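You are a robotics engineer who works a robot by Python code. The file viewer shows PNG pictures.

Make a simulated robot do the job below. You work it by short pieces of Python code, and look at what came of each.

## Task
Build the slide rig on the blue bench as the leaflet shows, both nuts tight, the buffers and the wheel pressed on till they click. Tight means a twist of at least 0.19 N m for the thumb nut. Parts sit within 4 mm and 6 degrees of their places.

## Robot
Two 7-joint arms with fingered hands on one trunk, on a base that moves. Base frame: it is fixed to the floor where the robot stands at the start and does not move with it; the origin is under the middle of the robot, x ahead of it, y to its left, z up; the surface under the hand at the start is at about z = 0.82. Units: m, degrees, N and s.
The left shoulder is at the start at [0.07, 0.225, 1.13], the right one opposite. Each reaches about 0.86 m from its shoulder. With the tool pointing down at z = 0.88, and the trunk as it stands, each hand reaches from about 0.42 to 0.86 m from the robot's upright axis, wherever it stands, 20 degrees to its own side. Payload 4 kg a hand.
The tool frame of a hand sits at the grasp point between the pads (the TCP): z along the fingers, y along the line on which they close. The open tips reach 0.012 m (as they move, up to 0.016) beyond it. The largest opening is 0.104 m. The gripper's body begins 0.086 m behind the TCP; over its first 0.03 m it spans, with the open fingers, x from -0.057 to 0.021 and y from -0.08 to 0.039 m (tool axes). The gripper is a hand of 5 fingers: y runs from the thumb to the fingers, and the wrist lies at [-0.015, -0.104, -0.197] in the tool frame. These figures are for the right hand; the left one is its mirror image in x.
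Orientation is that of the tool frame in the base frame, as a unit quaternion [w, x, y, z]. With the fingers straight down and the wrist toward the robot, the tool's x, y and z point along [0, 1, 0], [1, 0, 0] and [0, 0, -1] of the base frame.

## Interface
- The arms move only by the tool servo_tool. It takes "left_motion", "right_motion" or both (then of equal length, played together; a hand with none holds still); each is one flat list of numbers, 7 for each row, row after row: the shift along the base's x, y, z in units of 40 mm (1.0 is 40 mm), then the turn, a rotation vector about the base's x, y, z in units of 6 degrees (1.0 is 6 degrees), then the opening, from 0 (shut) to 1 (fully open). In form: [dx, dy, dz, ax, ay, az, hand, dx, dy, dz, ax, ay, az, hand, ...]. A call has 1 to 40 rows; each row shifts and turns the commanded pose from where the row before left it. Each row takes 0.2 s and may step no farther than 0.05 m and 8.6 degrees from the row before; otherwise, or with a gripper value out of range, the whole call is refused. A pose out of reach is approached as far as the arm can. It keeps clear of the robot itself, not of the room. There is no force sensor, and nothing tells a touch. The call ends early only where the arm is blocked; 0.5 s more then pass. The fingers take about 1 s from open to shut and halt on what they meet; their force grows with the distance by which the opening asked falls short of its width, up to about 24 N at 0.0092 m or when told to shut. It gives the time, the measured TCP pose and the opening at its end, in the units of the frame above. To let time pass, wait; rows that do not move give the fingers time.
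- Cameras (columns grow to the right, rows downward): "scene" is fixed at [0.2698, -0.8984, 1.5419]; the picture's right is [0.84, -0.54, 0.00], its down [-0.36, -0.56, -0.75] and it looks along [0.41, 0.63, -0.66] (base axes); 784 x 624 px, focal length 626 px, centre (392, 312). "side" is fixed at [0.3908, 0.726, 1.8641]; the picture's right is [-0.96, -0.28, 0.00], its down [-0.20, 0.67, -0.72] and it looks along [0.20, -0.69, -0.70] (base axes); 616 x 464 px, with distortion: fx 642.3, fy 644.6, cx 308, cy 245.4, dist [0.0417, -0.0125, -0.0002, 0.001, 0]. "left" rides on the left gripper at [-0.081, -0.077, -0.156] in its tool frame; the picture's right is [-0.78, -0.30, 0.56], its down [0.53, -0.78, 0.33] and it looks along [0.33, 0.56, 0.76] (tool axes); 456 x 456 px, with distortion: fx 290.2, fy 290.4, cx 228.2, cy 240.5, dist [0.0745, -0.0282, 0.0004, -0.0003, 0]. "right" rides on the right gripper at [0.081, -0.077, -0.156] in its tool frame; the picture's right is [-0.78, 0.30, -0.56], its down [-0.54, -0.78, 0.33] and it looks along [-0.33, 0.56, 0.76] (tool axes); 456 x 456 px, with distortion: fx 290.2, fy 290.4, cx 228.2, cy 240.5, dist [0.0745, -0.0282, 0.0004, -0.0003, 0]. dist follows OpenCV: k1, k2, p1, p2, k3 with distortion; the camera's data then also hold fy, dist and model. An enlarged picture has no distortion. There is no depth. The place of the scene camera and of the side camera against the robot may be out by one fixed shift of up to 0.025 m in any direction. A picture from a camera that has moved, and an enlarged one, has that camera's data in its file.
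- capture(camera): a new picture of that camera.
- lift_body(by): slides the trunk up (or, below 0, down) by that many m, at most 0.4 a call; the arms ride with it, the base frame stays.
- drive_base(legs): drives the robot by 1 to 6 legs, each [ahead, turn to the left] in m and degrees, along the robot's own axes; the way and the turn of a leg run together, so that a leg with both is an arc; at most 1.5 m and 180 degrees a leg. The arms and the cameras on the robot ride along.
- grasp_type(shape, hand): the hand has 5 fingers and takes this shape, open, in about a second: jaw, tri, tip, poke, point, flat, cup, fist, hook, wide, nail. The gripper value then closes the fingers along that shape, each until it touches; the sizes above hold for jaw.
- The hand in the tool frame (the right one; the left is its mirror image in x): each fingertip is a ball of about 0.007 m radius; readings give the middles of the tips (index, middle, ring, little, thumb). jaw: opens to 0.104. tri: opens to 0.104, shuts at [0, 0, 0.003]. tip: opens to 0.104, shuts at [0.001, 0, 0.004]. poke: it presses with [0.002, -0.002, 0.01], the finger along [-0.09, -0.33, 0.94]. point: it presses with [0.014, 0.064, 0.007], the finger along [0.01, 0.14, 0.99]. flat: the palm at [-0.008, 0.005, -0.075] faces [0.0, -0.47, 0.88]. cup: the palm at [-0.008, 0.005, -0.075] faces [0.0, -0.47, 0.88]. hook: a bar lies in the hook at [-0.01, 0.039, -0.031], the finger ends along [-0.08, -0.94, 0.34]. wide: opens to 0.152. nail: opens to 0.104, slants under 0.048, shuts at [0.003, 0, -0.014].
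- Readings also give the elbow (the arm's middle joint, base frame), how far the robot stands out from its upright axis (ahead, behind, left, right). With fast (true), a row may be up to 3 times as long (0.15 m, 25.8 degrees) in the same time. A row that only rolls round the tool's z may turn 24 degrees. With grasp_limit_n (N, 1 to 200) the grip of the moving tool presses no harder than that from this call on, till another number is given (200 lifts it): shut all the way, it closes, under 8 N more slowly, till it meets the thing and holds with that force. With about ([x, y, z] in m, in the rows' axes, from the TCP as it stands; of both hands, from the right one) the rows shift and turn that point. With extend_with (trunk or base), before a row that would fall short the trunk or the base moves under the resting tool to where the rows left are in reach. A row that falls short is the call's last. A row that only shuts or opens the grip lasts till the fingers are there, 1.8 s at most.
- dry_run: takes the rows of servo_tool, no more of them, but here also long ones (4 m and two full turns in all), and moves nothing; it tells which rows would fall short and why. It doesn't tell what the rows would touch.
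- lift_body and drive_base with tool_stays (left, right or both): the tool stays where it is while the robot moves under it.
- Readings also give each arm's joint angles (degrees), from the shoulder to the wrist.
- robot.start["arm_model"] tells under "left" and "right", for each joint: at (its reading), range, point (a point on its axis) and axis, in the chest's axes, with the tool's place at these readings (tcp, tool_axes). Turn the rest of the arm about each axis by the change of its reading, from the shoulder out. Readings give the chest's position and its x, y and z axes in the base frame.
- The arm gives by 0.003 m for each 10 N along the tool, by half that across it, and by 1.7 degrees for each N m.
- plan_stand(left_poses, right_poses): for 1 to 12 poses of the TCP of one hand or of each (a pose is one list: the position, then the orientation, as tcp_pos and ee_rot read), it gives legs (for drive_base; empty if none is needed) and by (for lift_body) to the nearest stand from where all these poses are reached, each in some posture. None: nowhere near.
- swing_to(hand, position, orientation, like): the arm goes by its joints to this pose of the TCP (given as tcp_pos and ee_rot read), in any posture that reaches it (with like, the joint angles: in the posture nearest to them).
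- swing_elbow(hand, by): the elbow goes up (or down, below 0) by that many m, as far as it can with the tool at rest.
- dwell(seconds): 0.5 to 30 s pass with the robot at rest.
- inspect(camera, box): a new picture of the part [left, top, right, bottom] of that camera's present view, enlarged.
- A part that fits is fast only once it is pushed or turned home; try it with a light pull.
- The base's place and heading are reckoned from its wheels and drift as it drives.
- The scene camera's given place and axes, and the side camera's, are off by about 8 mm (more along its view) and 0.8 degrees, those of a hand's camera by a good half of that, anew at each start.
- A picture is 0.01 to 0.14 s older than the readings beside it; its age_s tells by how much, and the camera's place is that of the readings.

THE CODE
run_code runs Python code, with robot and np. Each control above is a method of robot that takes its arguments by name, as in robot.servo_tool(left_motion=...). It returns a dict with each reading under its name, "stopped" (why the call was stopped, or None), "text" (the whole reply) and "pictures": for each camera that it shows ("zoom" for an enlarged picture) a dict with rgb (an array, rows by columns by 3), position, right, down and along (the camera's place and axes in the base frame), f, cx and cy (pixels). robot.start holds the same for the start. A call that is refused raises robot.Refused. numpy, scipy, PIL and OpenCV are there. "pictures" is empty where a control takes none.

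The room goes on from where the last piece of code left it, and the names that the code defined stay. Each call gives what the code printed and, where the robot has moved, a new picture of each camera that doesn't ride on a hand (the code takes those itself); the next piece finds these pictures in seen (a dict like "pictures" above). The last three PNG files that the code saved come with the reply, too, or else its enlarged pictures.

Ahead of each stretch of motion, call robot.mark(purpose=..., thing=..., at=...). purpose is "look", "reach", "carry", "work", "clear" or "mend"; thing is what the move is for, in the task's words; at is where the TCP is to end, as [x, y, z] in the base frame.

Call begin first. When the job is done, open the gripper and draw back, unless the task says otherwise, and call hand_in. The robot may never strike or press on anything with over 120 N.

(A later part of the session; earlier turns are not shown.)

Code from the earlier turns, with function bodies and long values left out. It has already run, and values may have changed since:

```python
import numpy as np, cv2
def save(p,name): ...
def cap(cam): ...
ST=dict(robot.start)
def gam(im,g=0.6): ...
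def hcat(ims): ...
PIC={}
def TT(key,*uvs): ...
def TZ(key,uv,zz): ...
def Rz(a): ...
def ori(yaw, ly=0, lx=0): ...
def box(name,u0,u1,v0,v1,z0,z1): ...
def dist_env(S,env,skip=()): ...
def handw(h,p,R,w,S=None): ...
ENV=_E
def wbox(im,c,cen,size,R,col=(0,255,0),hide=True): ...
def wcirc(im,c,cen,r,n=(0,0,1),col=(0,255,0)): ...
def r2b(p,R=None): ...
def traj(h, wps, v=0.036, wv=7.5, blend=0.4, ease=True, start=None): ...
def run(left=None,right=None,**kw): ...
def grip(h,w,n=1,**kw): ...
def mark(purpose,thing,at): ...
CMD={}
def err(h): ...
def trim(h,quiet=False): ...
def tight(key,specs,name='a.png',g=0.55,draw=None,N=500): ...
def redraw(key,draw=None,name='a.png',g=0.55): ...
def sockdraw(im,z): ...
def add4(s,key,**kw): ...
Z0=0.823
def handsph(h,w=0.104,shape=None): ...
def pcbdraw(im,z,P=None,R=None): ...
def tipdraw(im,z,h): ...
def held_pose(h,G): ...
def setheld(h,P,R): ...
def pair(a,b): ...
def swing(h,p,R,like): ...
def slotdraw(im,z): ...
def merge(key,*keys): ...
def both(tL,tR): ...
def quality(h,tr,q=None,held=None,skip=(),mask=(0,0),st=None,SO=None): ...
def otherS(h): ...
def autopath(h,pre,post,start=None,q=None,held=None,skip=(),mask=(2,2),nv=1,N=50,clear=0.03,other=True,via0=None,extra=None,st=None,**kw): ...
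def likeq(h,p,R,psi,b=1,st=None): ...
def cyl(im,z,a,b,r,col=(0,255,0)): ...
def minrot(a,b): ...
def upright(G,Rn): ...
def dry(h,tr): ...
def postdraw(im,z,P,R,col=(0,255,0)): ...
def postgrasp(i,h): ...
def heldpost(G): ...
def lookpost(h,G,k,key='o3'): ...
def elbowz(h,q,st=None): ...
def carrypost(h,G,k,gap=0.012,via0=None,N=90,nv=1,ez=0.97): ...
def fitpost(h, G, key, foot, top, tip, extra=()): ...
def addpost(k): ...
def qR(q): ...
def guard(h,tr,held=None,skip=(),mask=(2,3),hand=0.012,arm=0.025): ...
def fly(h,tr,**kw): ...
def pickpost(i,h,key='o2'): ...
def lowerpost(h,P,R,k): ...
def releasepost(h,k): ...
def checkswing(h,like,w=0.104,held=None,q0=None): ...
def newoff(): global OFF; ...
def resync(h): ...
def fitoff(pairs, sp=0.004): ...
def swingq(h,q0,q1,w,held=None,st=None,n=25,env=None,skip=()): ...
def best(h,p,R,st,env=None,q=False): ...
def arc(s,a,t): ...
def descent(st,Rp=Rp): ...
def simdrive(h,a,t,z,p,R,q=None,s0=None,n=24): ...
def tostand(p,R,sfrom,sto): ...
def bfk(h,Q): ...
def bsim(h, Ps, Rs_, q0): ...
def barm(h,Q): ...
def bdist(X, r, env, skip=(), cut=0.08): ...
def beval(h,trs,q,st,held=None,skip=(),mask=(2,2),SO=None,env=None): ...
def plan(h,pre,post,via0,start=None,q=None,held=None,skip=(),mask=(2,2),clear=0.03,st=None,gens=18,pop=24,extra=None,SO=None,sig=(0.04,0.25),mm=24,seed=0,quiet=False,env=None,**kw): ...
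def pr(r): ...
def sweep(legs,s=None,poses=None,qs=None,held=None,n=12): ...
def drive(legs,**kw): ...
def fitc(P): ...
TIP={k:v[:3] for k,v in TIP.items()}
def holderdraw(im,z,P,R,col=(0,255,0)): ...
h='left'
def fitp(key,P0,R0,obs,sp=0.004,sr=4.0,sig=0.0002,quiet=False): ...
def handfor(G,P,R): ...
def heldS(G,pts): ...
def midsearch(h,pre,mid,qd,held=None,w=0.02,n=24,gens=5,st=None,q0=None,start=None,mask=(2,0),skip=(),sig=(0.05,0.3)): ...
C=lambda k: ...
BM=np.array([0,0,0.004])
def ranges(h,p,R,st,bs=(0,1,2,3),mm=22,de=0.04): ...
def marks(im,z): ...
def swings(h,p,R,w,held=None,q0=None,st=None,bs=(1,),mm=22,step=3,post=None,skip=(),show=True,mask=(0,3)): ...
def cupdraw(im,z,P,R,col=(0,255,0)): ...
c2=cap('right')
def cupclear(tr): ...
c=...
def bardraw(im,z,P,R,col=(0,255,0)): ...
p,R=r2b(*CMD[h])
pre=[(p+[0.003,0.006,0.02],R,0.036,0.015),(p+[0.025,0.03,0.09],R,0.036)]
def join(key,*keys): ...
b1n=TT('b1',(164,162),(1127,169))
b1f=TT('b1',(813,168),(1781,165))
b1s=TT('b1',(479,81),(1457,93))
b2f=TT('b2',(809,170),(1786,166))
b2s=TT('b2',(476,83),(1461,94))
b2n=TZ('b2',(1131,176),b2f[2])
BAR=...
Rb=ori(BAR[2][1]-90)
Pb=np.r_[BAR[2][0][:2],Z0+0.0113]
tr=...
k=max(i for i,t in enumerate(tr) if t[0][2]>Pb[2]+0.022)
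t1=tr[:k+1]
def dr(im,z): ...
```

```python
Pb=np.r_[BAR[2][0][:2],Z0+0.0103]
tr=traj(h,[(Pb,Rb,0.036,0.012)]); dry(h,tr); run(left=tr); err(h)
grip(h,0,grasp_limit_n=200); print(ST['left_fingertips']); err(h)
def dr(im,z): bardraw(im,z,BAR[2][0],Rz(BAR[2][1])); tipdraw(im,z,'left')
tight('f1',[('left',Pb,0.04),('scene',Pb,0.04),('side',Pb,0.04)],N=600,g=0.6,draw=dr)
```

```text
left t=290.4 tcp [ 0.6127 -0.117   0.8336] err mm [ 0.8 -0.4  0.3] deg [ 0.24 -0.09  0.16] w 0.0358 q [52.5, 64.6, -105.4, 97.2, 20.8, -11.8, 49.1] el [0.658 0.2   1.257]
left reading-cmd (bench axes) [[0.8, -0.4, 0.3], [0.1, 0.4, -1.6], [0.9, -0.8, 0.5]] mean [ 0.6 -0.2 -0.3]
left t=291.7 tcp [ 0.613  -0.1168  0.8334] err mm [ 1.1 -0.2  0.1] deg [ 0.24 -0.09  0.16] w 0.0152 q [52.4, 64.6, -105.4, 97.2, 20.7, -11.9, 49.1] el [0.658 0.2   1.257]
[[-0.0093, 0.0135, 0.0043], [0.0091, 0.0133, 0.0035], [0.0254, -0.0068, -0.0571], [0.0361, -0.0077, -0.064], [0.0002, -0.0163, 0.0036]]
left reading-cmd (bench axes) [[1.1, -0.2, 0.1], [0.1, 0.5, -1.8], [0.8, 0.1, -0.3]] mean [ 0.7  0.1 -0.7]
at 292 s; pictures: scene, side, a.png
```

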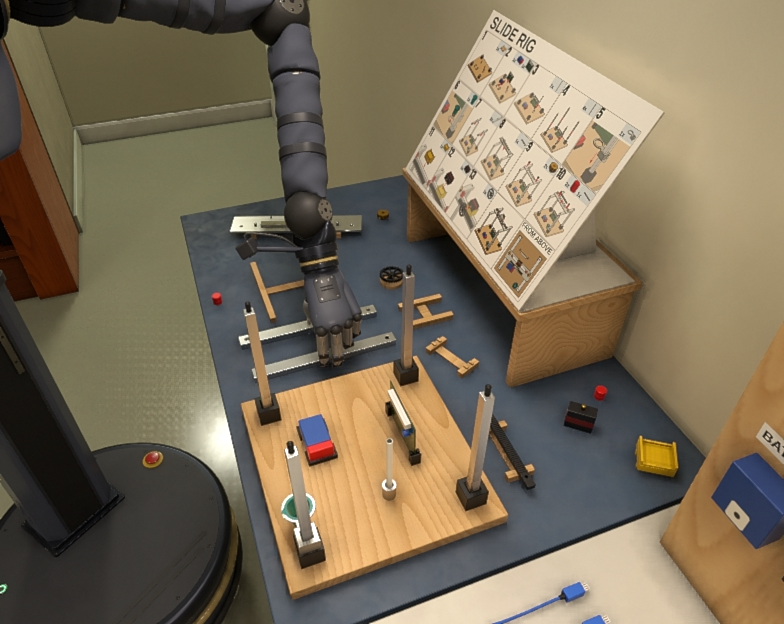

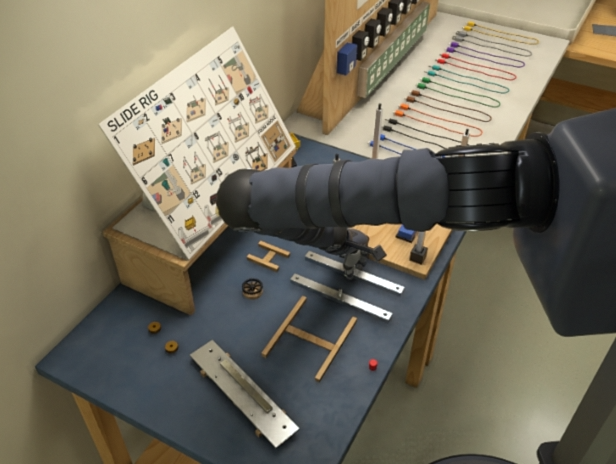

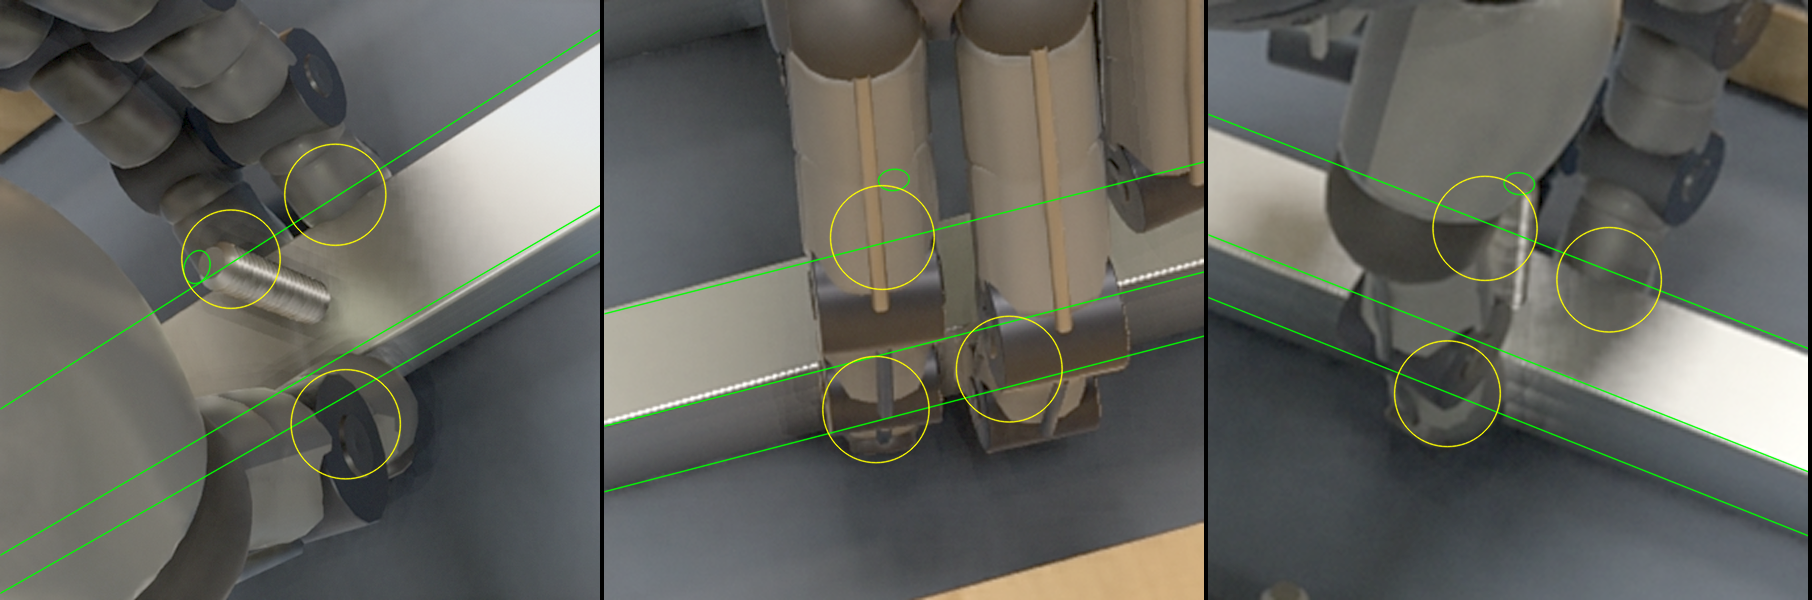

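```python
GB=setheld(h,BAR[2][0]+[0,0.002,0],Rz(BAR[2][1])); ENV.pop('bar2',None); ENV.pop('stud2',None)
def heldbar(G): return heldS(G,[[x,0,-0.006,0.0105] for x in np.linspace(-0.11,0.11,13)])
def pairpose(a,b,z):
    d=TIP[b]-TIP[a]; return np.r_[((TIP[a]+TIP[b])/2)[:2],z],Rz(np.degrees(np.arctan2(d[1],d[0])))
Pt,Rt_=pairpose('NR','FR',1.057+0.012+0.008); pt,Rt=handfor(GB,Pt,Rt_); p,R=r2b(*CMD[h])
mark('carry','cross bar',pt+[0,0,-0.023])
t0_=traj(h,[(p+[0,0,0.02],R,None,0.01)]); run(left=t0_); print(ST['left_grip_width']); assert ST['left_grip_width']>0.013
tr,qe=plan(h,[],[(pt+[0,0,0.028],Rt),(pt,Rt,None,0.014)],[([0.61,-0.12,1.09],R),([0.606,-0.25,1.13],Rt)],held=heldbar(GB),mask=(2,5),gens=8,sig=(0.015,0.03))
assert plan.last['hand']>0.025 and plan.last['arm']>0.04
dry(h,tr); run(left=tr); trim(h); print(ST['left_fingertips'])
def lookbar(G,key='f1'):
    P_,R_=held_pose(h,G); e=[P_+R_@[d,0,-0.014] for d in (-0.106,0.106)]
    tight(key,[('scene',e[0],0.025),('scene',e[1],0.025),('side',e[0],0.025),('side',e[1],0.025)],N=450,g=0.7,draw=marks)
    return P_,R_
P_,R_=lookbar(GB)
c=cap('left'); c2=cap('right'); save(hcat([cv2.resize(gam(x['rgb'],0.6),None,fx=1.5,fy=1.5) for x in (c,c2)]),'b.png')
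```

```text
left t=293.0 tcp [ 0.6115 -0.1156  0.8541] err mm [-0.4  1.   0.8] deg [ 0.14 -0.22  0.16] w 0.0122 q [56.7, 66.7, -108.1, 100.9, 23.8, -13.3, 47.2] el [0.66  0.206 1.268]
0.0122
Traceback (most recent call last):
  File "code186", line 7, in <module>
    t0_=traj(h,[(p+[0,0,0.02],R,None,0.01)]); run(left=t0_); print(ST['left_grip_width']); assert ST['left_grip_width']>0.013
                                                                                                  ^^^^^^^^^^^^^^^^^^^^^^^^^^^
AssertionError
at 293 s; pictures: scene, side
```

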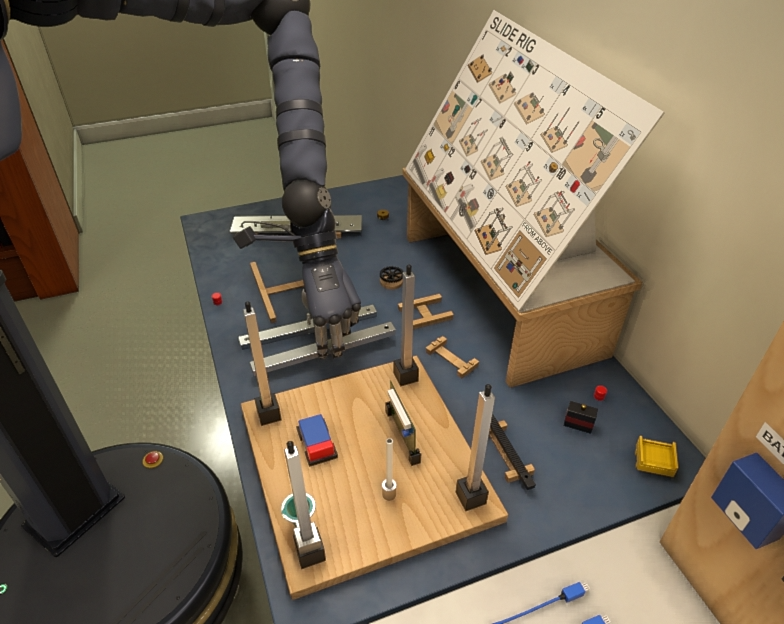

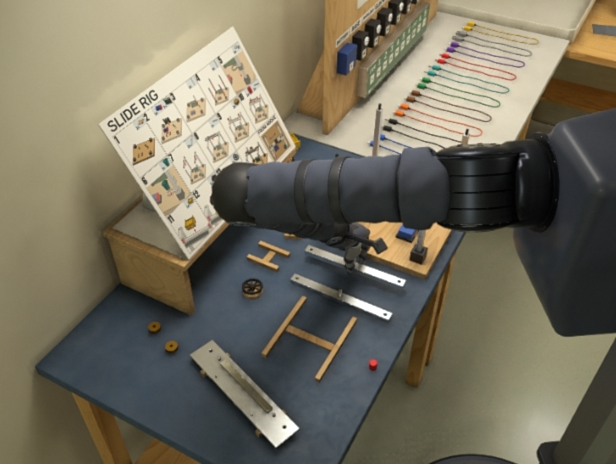

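```python
print(ST['left_fingertips'])
P_,R_=held_pose(h,GB)
def dr(im,z): bardraw(im,z,P_,R_); tipdraw(im,z,'left')
tight('f1',[('left',P_,0.035),('scene',P_+R_@[0.106,0,0],0.03),('side',P_+R_@[-0.106,0,0],0.03),('side',P_+R_@[0.106,0,0],0.03)],N=480,g=0.6,draw=dr)
tight('f2',[('left',P_,0.03),('side',P_,0.03),('right',P_,0.04)],N=600,g=0.6,name='b.png')
```

```text
[[-0.0093, 0.0135, 0.0043], [0.0109, 0.013, 0.0045], [0.0246, -0.0052, -0.065], [0.0368, -0.0052, -0.0692], [0.0, -0.0146, 0.003]]
at 293 s; pictures: a.png, b.png
```

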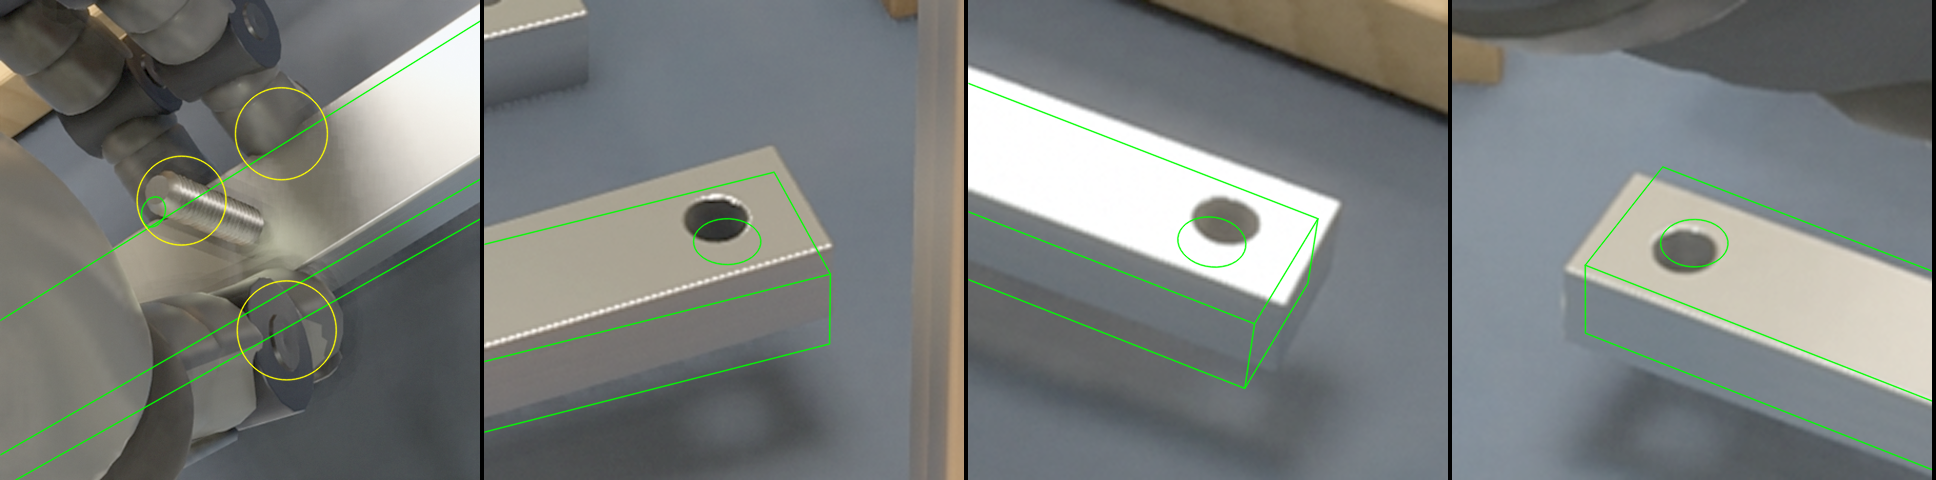

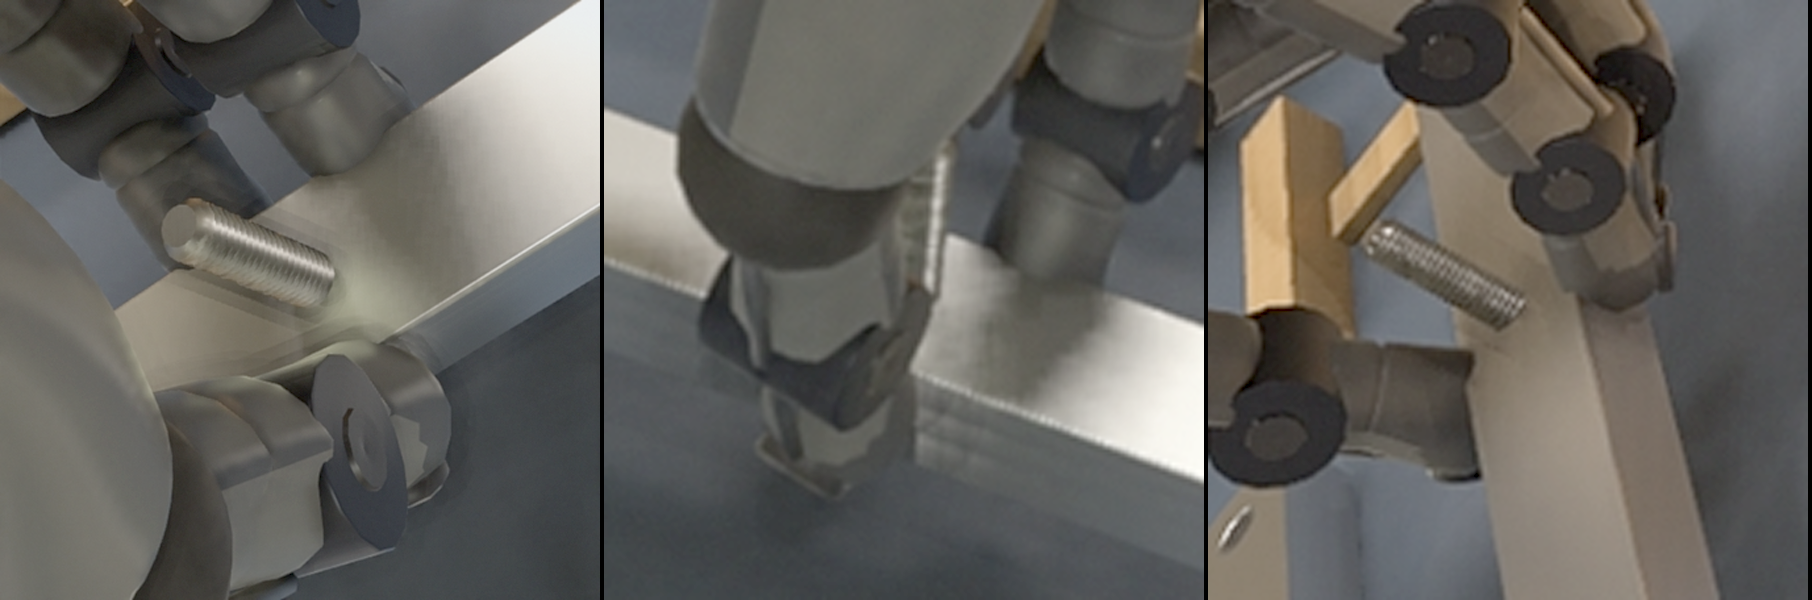

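```python
hb=[0.106,0,0]; hn=[-0.106,0,0]
P1,R1=fitp('f1',P_,R_,[('p',hb,(718,217),(1685,250)),('p',hn,(1226,220)),('p',[0,0,0.022],(159,187))],sp=0.003,sr=3); GB=setheld(h,P1,R1)
pt,Rt=handfor(GB,Pt,Rt_)
tr,qe=plan(h,[],[(pt+[0,0,0.028],Rt),(pt,Rt,None,0.014)],[([0.61,-0.12,1.09],R),([0.606,-0.25,1.13],Rt)],held=heldbar(GB),mask=(2,5),gens=8,sig=(0.015,0.03))
assert plan.last['hand']>0.025 and plan.last['arm']>0.04
dry(h,tr); run(left=tr); trim(h); print(ST['left_fingertips'])
def lookbar(G,key='f1'):
    P_,R_=held_pose(h,G); e=[P_+R_@[d,0,-0.014] for d in (-0.106,0.106)]
    tight(key,[('scene',e[0],0.025),('scene',e[1],0.025),('side',e[0],0.025),('side',e[1],0.025)],N=450,g=0.7,draw=marks)
    return P_,R_
P_,R_=lookbar(GB)
c=cap('left'); c2=cap('right'); save(hcat([cv2.resize(gam(x['rgb'],0.6),None,fx=1.5,fy=1.5) for x in (c,c2)]),'b.png')
```

```text
fit [ 0.6122 -0.1178  0.8526] d mm [ 0.3 -3.3 -2.4] deg [ 0.8 -2.   3.4] sd [0.2 0.3 0.4] [0.8 0.2 0.2] 
  res [ 0.1  0.   0.1 -0.1  0.2 -0.3 -0.1 -0.7  0.6  0.1  0.5 -0.3]
left plan cost 55 {'m': 24, 'mend': 47, 'hand': 30, 'arm': 80, 'body': 80, 'other': 1000, 'travel': 363, 'jump': 13, 'n': 20, 'e': 0} qend [  87.   30. -100.   69.   93.  -40.    0.]
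left t=297.4 tcp [ 0.6036 -0.4353  1.0776] err mm [ 0.3 -0.4 -0.1] deg [-0.16  0.32  0.17] w 0.0115 q [87.4, 29.3, -101.6, 68.5, 94.9, -39.2, 0.0] el [ 0.636 -0.026  1.34 ]
left reading-cmd [-0.2 -0.9  0. ] [-0.15  0.32  0.17]
[[-0.0093, 0.0117, 0.0043], [0.011, 0.0142, 0.0044], [0.0252, -0.0051, -0.0663], [0.0369, -0.005, -0.0707], [0.002, -0.016, 0.003]]
at 297 s; pictures: scene, side, a.png, b.png
```

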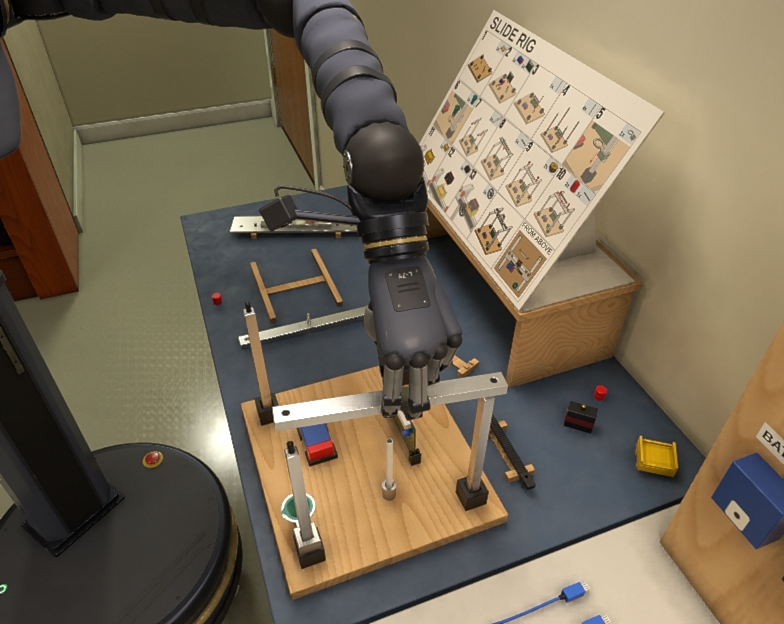

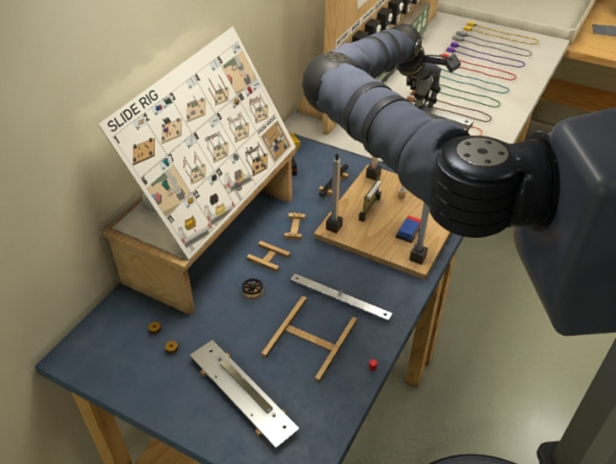

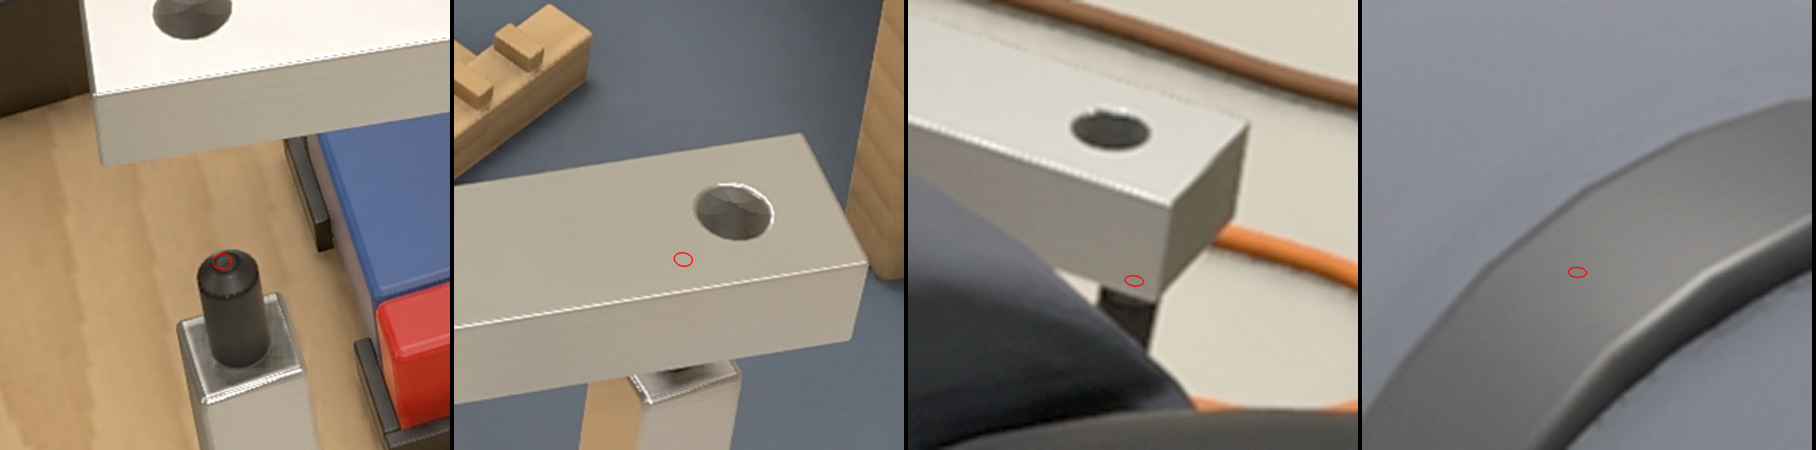

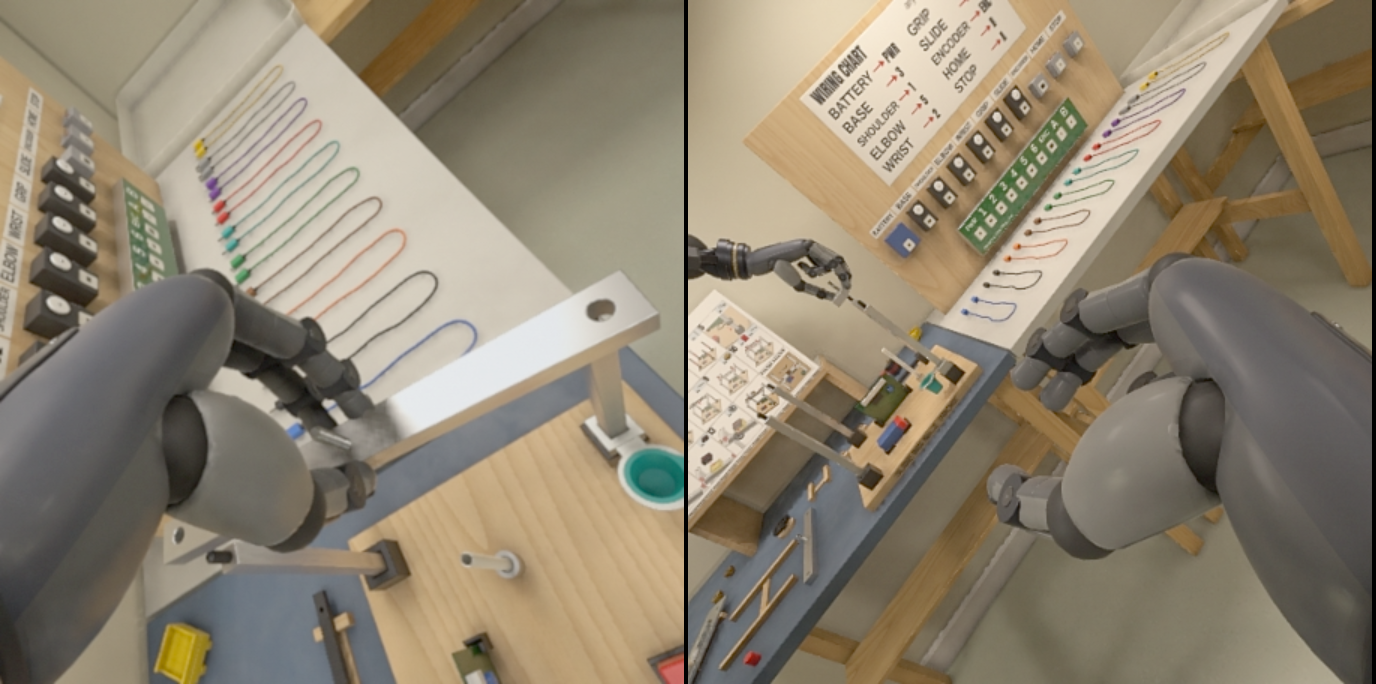

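```python
e=[P_+R_@[-0.106,0.01,0],P_+R_@[0.106,-0.01,0]]
tight('f1',[('scene',e[0],0.025),('scene',e[1],0.025),('side',e[0],0.025),('left',e[0],0.025),('left',e[1]+[0,0,-0.008],0.03)],N=380,g=0.8,draw=marks)
```

```text
at 297 s; pictures: a.png
```

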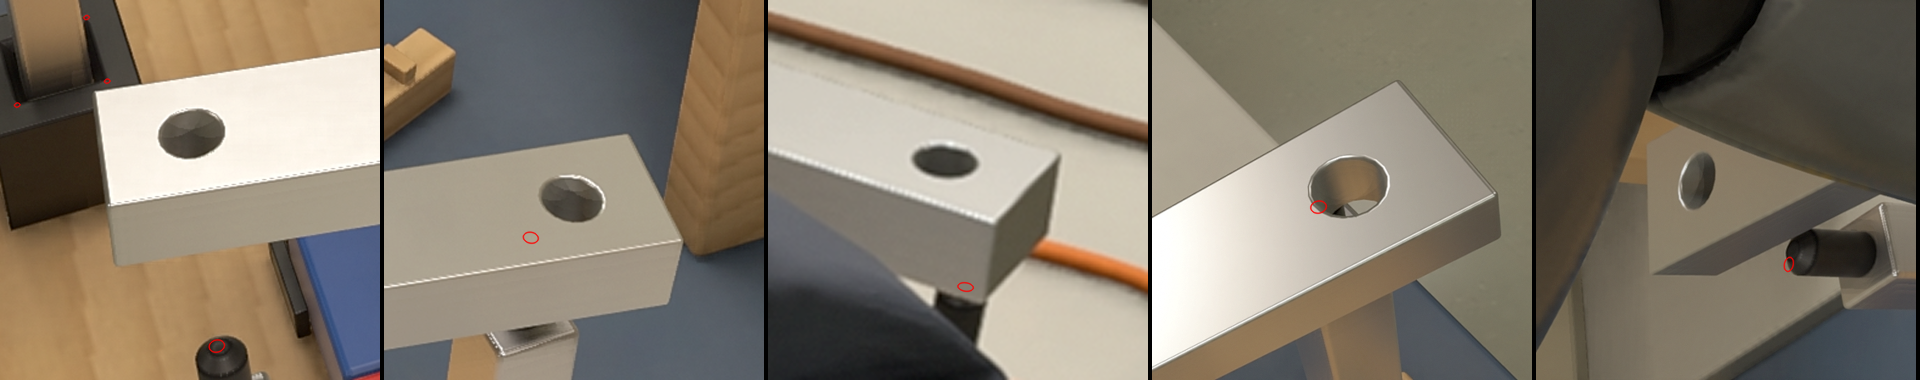

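```python
L_=0.1175; w_=0.0097
obs=[('p',hn,(191,133),(945,159),(1349,186)),('p',hb,(572,199),(1697,180)),('p',[-L_,w_,0],(96,92),(994,224),(1496,196)),('p',[-L_,-w_,0],(109,204),(1059,155),(1397,81)),('p',[-L_,-w_,-0.012],(115,264)),('p',[L_,w_,0],(628,136),(1651,273)),('p',[L_,-w_,0],(681,238)),('p',[L_,-w_,-0.012],(668,301))]
P1,R1=fitp('f1',P_,R_,obs,sp=0.004,sr=6,sig=0.0003); print([(P1+R1@np.array(x)).round(4) for x in (hn,hb)])
redraw('f1',lambda im,z:bardraw(im,z,P1,R1),g=0.8)
```

```text
fit [ 0.6039 -0.4347  1.0796] d mm [0.5 1.6 2.6] deg [-1.6  2.4 -6.5] sd [0.1 0.1 0.1] [0.8 0.1 0.1] 
  res [ 0.1 -0.3 -0.2  0.2 -0.3  0.5 -0.7  0.5 -0.1  0.4 -0.1  0.1 -0.2  0.8 -0.7  0.1 -0.3 -0.3  0.5 -0.1  0.4 -0.6  0.5 -0.  -0.  -0.2 -0.2  0.9  0.   0.4 -0.4  0.3 -0.1  0.2 -0.1 -0.1  0.3 -0.2 -0.
 -0.2  0.9 -0.6  0.4 -0.1  0.2  0.5 -0.2  0.1]
[array([ 0.4989, -0.4214,  1.0839]), array([ 0.709 , -0.4481,  1.0753])]
at 297 s; pictures: a.png
```

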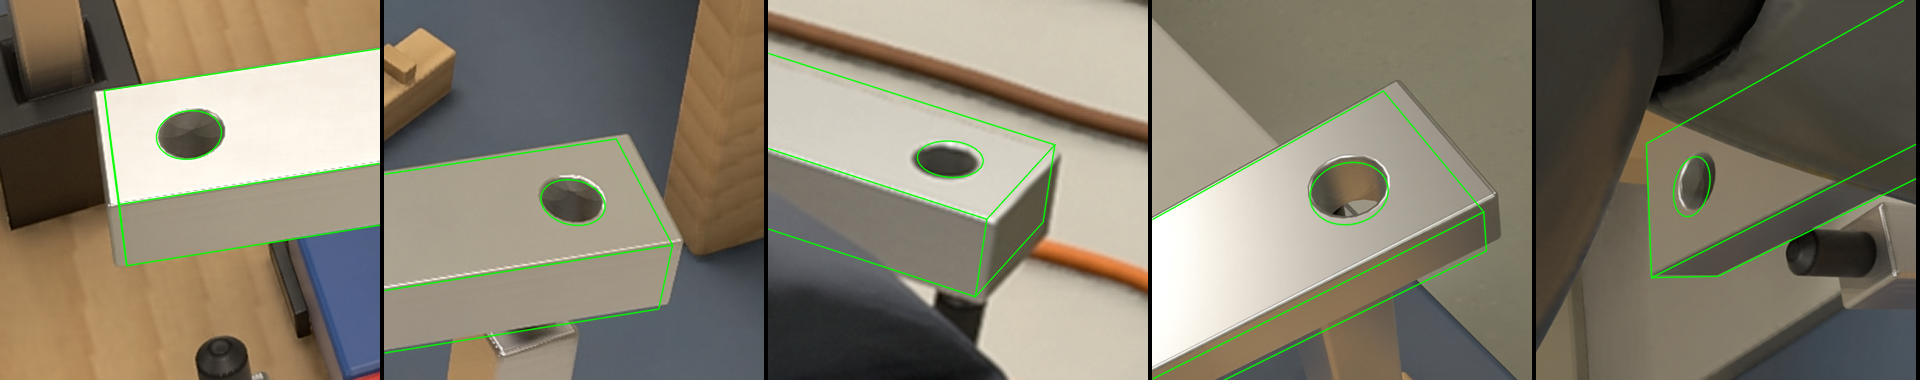

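```python
GB=setheld(h,P1,R1); TIP['NR']=TIP['NR']+[0.0003,-0.0003,0]
Pt,Rt_=pairpose('NR','FR',1.057+0.012+0.003); pt,Rt=handfor(GB,Pt,Rt_)
tr=traj(h,[(pt+[0,0,0.005],Rt),(pt,Rt)],wv=3); dry(h,tr); run(left=tr); err(h); print(ST['left_fingertips'])
def lookbar(G,key='f1',cams=('scene','scene','side','left','left')):
    P_,R_=held_pose(h,G); e=[P_+R_@[d,0,-0.006] for d in (-0.106,0.106)]
    tight(key,[(c,e[i],0.025) for c,i in zip(cams,(0,1,0,0,1))],N=380,g=0.8,draw=lambda im,z:(marks(im,z),bardraw(im,z,P_,R_)))
    return P_,R_
def bardraw(im,z,P,R,col=(0,255,0)):
    wbox(im,z,P+R@[0,0,-0.006],[0.235,0.0196,0.012],R,col)
    for d in (-0.106,0.106): wcirc(im,z,P+R@[d,0,0],0.0042,R[:,2],col)
P_,R_=lookbar(GB)
```

```text
left t=298.9 tcp [ 0.604  -0.4363  1.0692] err mm [ 1.   0.4 -0.9] deg [ 0.2   0.02 -0.3 ] w 0.0125 q [89.6, 27.4, -106.2, 70.1, 85.8, -39.2, 15.0] el [ 0.633 -0.035  1.348]
left reading-cmd (bench axes) [[1.0, 0.4, -0.9], [-0.9, 1.1, -0.2], [0.4, -0.6, -0.1]] mean [ 0.2  0.3 -0.4]
[[-0.0086, 0.0134, 0.0032], [0.0108, 0.013, 0.0046], [0.0252, -0.0051, -0.0663], [0.0369, -0.005, -0.0707], [0.002, -0.016, 0.003]]
at 299 s; pictures: scene, side, a.png
```

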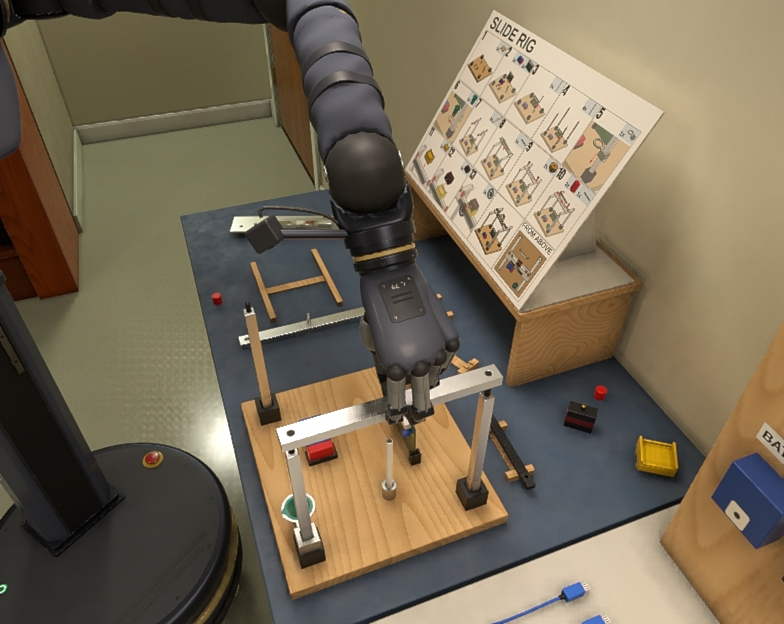

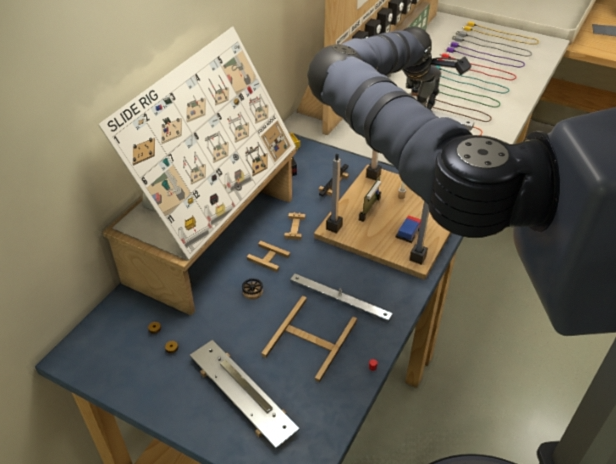

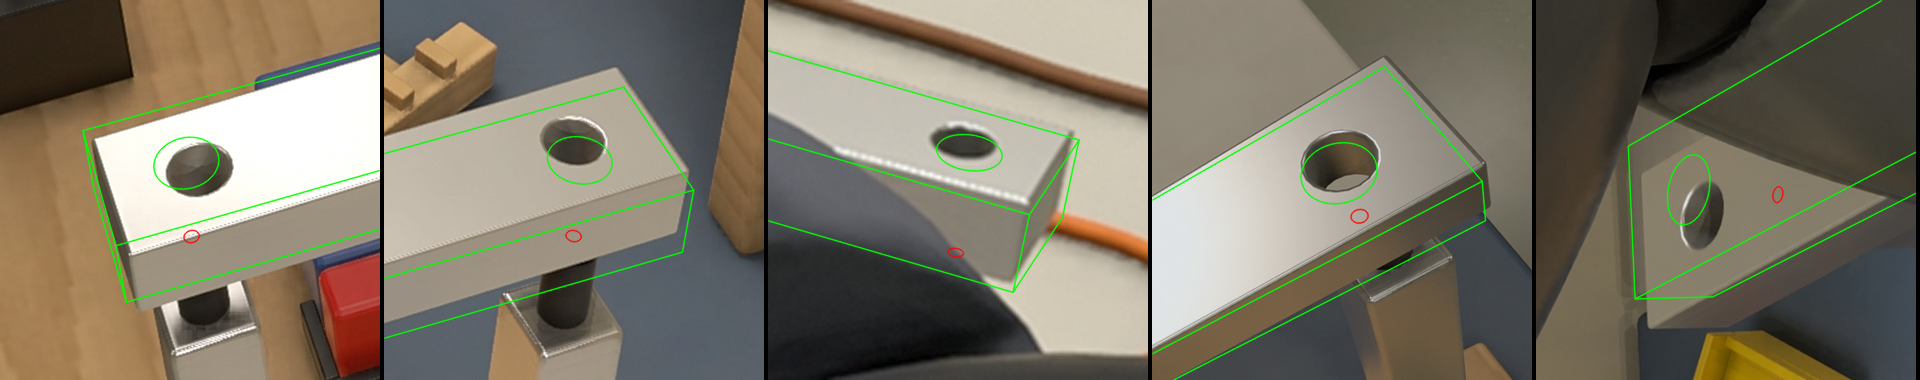

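```python
obs=[('p',hn,(199,169),(964,139),(1341,161)),('p',hb,(574,140),(1702,214)),('p',[-L_,w_,0],(95,140),(1029,203),(1484,164)),('p',[-L_,-w_,0],(130,254),(1073,131),(1386,57)),('p',[L_,w_,0],(617,68),(1648,327)),('p',[L_,-w_,0],(687,170)),('p',[L_,-w_,-0.012],(676,232))]
P1,R1=fitp('f1',P_,R_,obs,sp=0.004,sr=6,sig=0.0003); print([(P1+R1@np.array(x)).round(4) for x in (hn,hb)],TIP['NR'],TIP['FR'])
GB=setheld(h,P1,R1)
Pt,Rt_=pairpose('NR','FR',1.057+0.012-0.005); pt,Rt=handfor(GB,Pt,Rt_); p,R=r2b(*CMD[h])
tr=[(np.r_[pt[:2],p[2]],Rt,0),(pt+[0,0,0.0055],Rt,0),(pt+[0,0,0.0025],Rt,0),(pt,Rt,0)]; dry(h,tr); run(left=tr); err(h); print(ST['left_fingertips'])
P_,R_=lookbar(GB)
```

```text
fit [ 0.6042 -0.4353  1.0717] d mm [ 0.6  1.  -0.3] deg [-0.3  0.3  1.3] sd [0.1 0.1 0.1] [0.8 0.1 0.1] 
  res [-0.3 -0.6 -0.5 -0.5 -0.5  0.6  0.3  1.4 -0.7  0.4 -0.6 -0.3  0.1  1.1 -0.4 -0.5 -0.6 -0.5 -0.2 -0.2  0.3  0.1  1.5 -0.6 -0.6 -0.5 -0.4  0.3 -0.2  0.4  0.6  1.3 -0.8  0.3 -0.7 -0.4  0.2  0.8 -0.1
  0.1 -0.4 -0.3  0.2 -0.5 -0.3]
[array([ 0.4982, -0.4365,  1.0722]), array([ 0.7101, -0.4341,  1.0712])] [ 0.4967 -0.4351  1.0568] [ 0.7105 -0.4376  1.0569]
left t=300.0 tcp [ 0.6033 -0.4377  1.0632] err mm [ 0.9 -0.   0.8] deg [-0.18  0.3   0.09] w 0.0125 q [88.5, 27.0, -105.6, 69.0, 86.5, -38.8, 12.7] el [ 0.63  -0.038  1.342]
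left reading-cmd (bench axes) [[0.9, -0.0, 0.8], [1.1, -0.7, 1.2], [0.4, -1.1, 0.9]] mean [ 0.8 -0.6  1. ]
[[-0.0086, 0.0134, 0.0032], [0.0108, 0.013, 0.0046], [0.0252, -0.0051, -0.0663], [0.0369, -0.005, -0.0707], [0.002, -0.016, 0.003]]
at 300 s; pictures: scene, side, a.png
```

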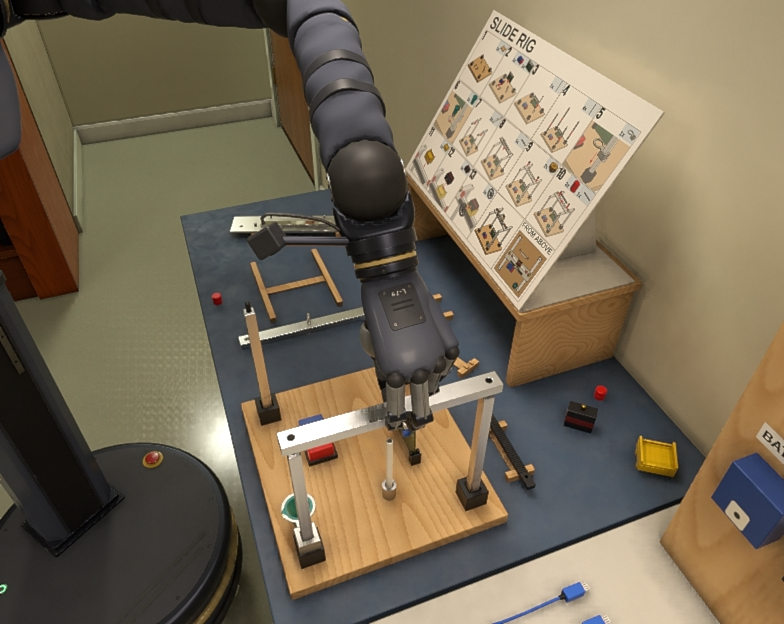

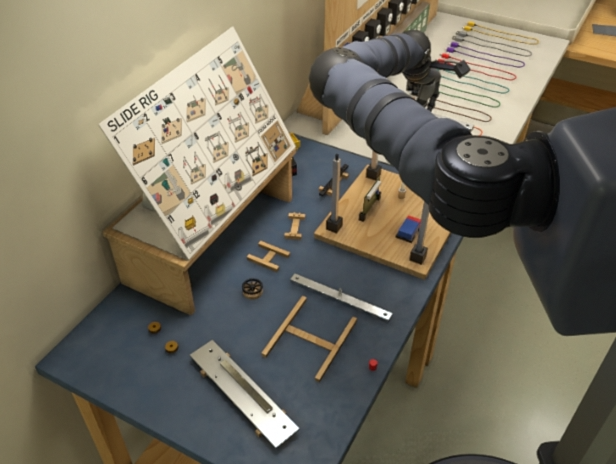

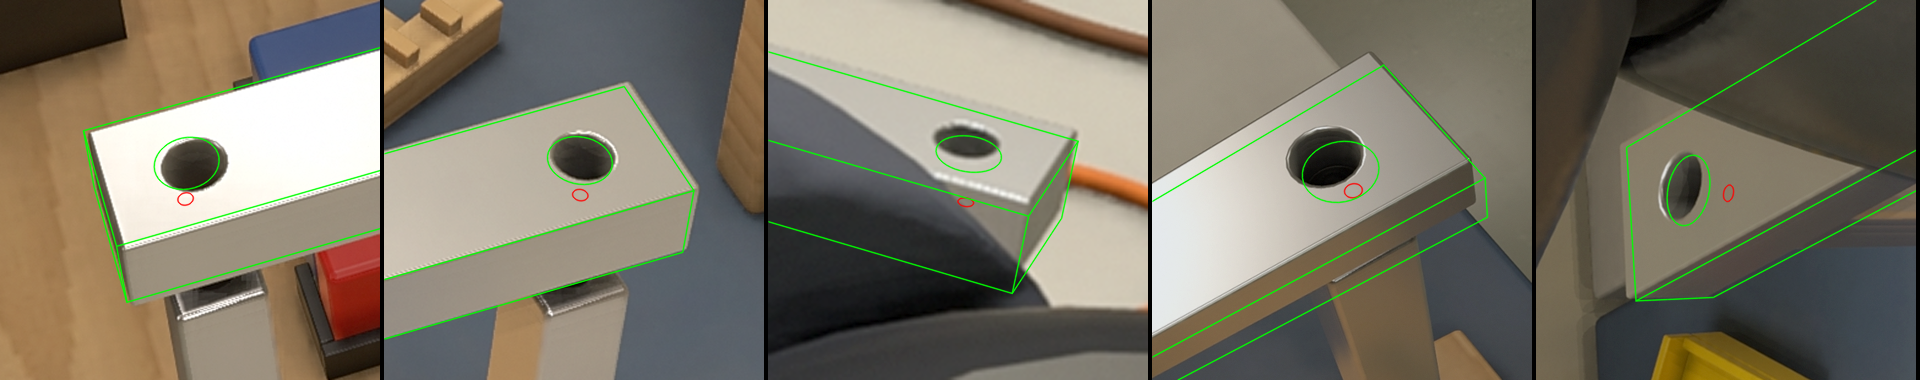

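```python
pt2,Rt2=handfor(GB,[0.6042,-0.4367,1.0532],Rz(-0.3))
tr=traj(h,[(pt2,Rt2,None,0.004)]); dry(h,tr); run(left=tr); err(h)
mark('clear','cross bar',pt2+[0,0,0.06]); grip(h,0.036)
P_,R_=np.array([0.6046,-0.4375,1.054]),np.eye(3); e=[P_+R_@[d,0,-0.006] for d in (-0.106,0.106)]
tight('f1',[(c,e[i],0.025) for c,i in zip(('scene','scene','side','left','left'),(0,1,0,0,1))],N=380,g=0.8,draw=lambda im,z:bardraw(im,z,P_,R_))
```

```text
left t=301.6 tcp [ 0.6017 -0.4379  1.0525] err mm [-1.3  0.2  0.9] deg [-0.3   0.28 -0.28] w 0.0126 q [89.1, 26.5, -108.1, 68.7, 87.9, -36.9, 12.8] el [ 0.629 -0.039  1.343]
left reading-cmd (bench axes) [[-1.3, 0.2, 0.9], [0.0, 0.4, 1.6], [-1.7, -1.1, 1.6]] mean [-1.  -0.1  1.4]
left t=303.1 tcp [ 0.6047 -0.4376  1.0524] err mm [1.6 0.5 0.8] deg [-0.19  0.3  -0.28] w 0.0361 q [89.1, 26.5, -108.2, 68.6, 87.9, -36.9, 12.8] el [ 0.629 -0.039  1.343]
at 303 s; pictures: scene, side, a.png
```

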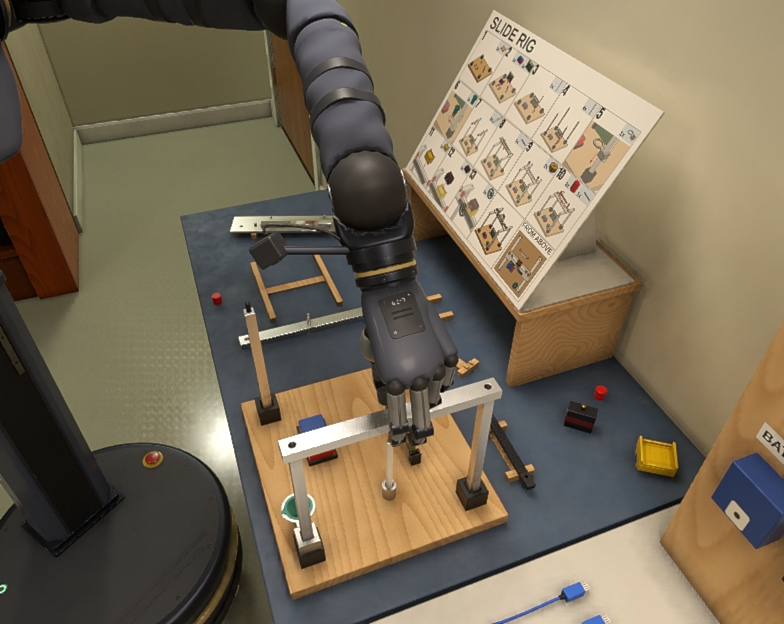

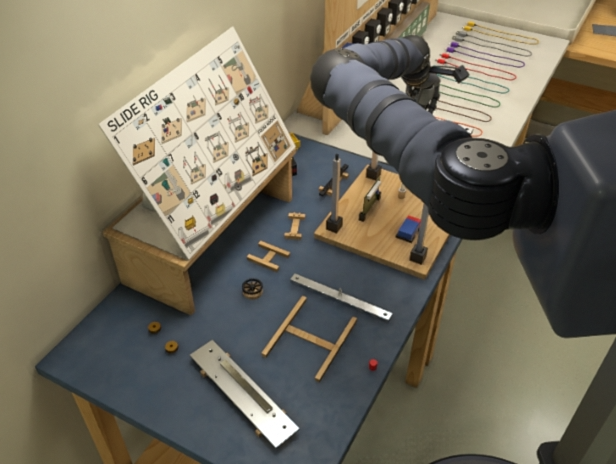

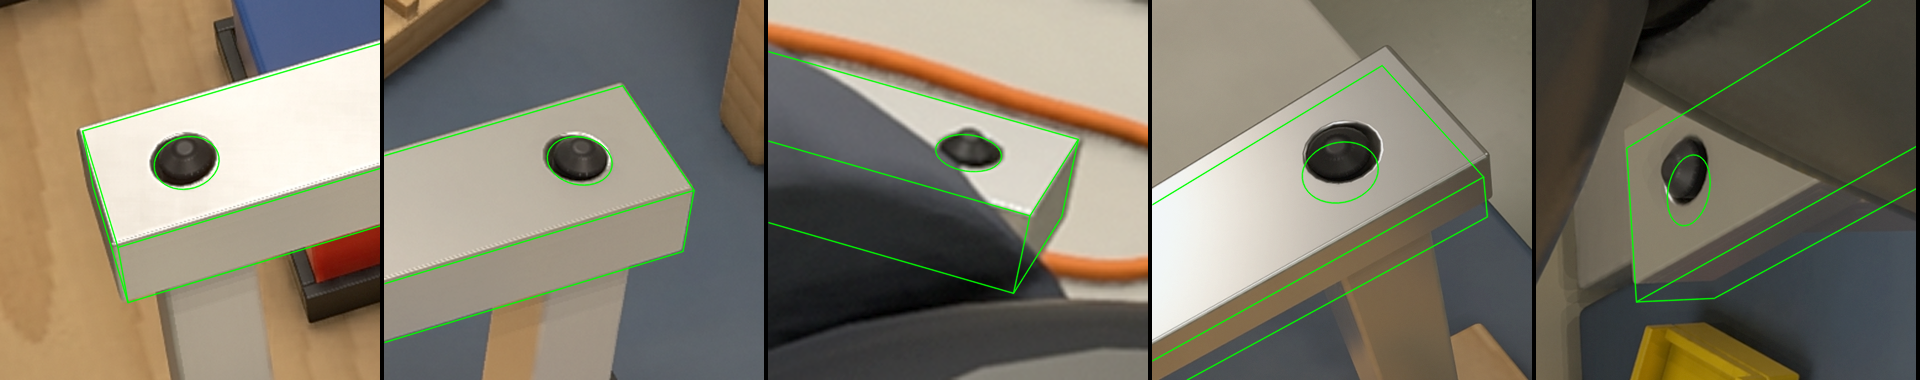

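```python
box('barR',0.487,0.722,-0.4475,-0.4275,1.042,1.057); box('studR',0.601,0.608,-0.441,-0.434,1.054,1.076)
TIP['NR']=np.array([0.4986,-0.437,1.0568])
Rb=ori(BAR[1][1]-90); Pb=np.r_[BAR[1][0][:2],Z0+0.0103]+[0,-0.001,0]; p,R=r2b(*CMD[h])
tr,qe=plan(h,[(p+[0,0.002,0.045],R,0.036,0.025)],[(Pb+[0,0,0.08],Rb,0.036),(Pb+[0,0,0.025],Rb,0.036,0.025),(Pb,Rb,0.036,0.012)],[([0.60,-0.2,1.08],ori(-90,0))],mask=(3,6),gens=10,skip=('stud1','bar1'),extra=lambda r:2*max(0,np.degrees(r['Q'][:,5].max())+22))
print(np.degrees(plan.last['Q'][::2]).round())
Pt,Rt_=pairpose('NL','FL',1.057+0.012+0.008)
t2,qf=plan(h,[(Pb+[0,0,0.02],Rb)],[(Pt+[0,0,0.028],Rb),(Pt,Rb,None,0.014),(Pt-[0,0,0.023],Rb)],[([0.606,-0.08,1.07],Rb)],start=(Pb,Rb,0.012),q=qe,held=heldbar((np.zeros(3),Rb)),mask=(4,7),gens=6,sig=(0.015,0.03),skip=('stud1','bar1'))
print(np.degrees(plan.last['Q'][::2]).round())
```

```text
left plan cost 91 {'m': 28, 'mend': 51, 'hand': 30, 'arm': 80, 'body': 80, 'other': 1000, 'travel': 408, 'jump': 12, 'n': 23, 'e': 0} qend [ 38.  75. -96. 103.   0.  -8.  62.]
[[  90.   27. -108.   69.   87.  -37.   14.]
 [  93.   30. -108.   74.   88.  -39.   15.]
 [  96.   46. -107.   94.   81.  -30.   20.]
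 [  95.   59. -106.  107.   77.  -22.   20.]
 [  92.   66. -109.  113.   71.  -22.   22.]
 [  88.   73. -112.  117.   64.  -21.   22.]
 [  84.   78. -115.  119.   58.  -19.   22.]
 [  78.   82. -118.  119.   50.  -17.   24.]
 [  70.   84. -119.  117.   37.  -13.   31.]
 [  54.   80. -109.  110.   13.  -10.   52.]
 [  42.   76.  -99.  105.    3.   -8.   61.]
 [  38.   75.  -96.  103.    0.   -8.   62.]]
left plan cost 41 {'m': 31, 'mend': 39, 'hand': 39, 'arm': 80, 'body': 80, 'other': 1000, 'travel': 283, 'jump': 12, 'n': 15, 'e': 0} qend [  84.   67. -102.  115.   67.  -40.   21.]
[[  40.   76.  -97.  104.    1.   -8.   62.]
 [  52.   79. -105.  113.   10.  -14.   55.]
 [  61.   80. -105.  121.   20.  -22.   48.]
 [  73.   79. -106.  123.   43.  -30.   33.]
 [  83.   75. -103.  121.   61.  -38.   24.]
 [  89.   69. -100.  117.   72.  -45.   19.]
 [  86.   68. -101.  116.   70.  -42.   20.]
 [  84.   67. -102.  115.   67.  -40.   21.]]
at 303 s; pictures: none, as the robot has not moved
```

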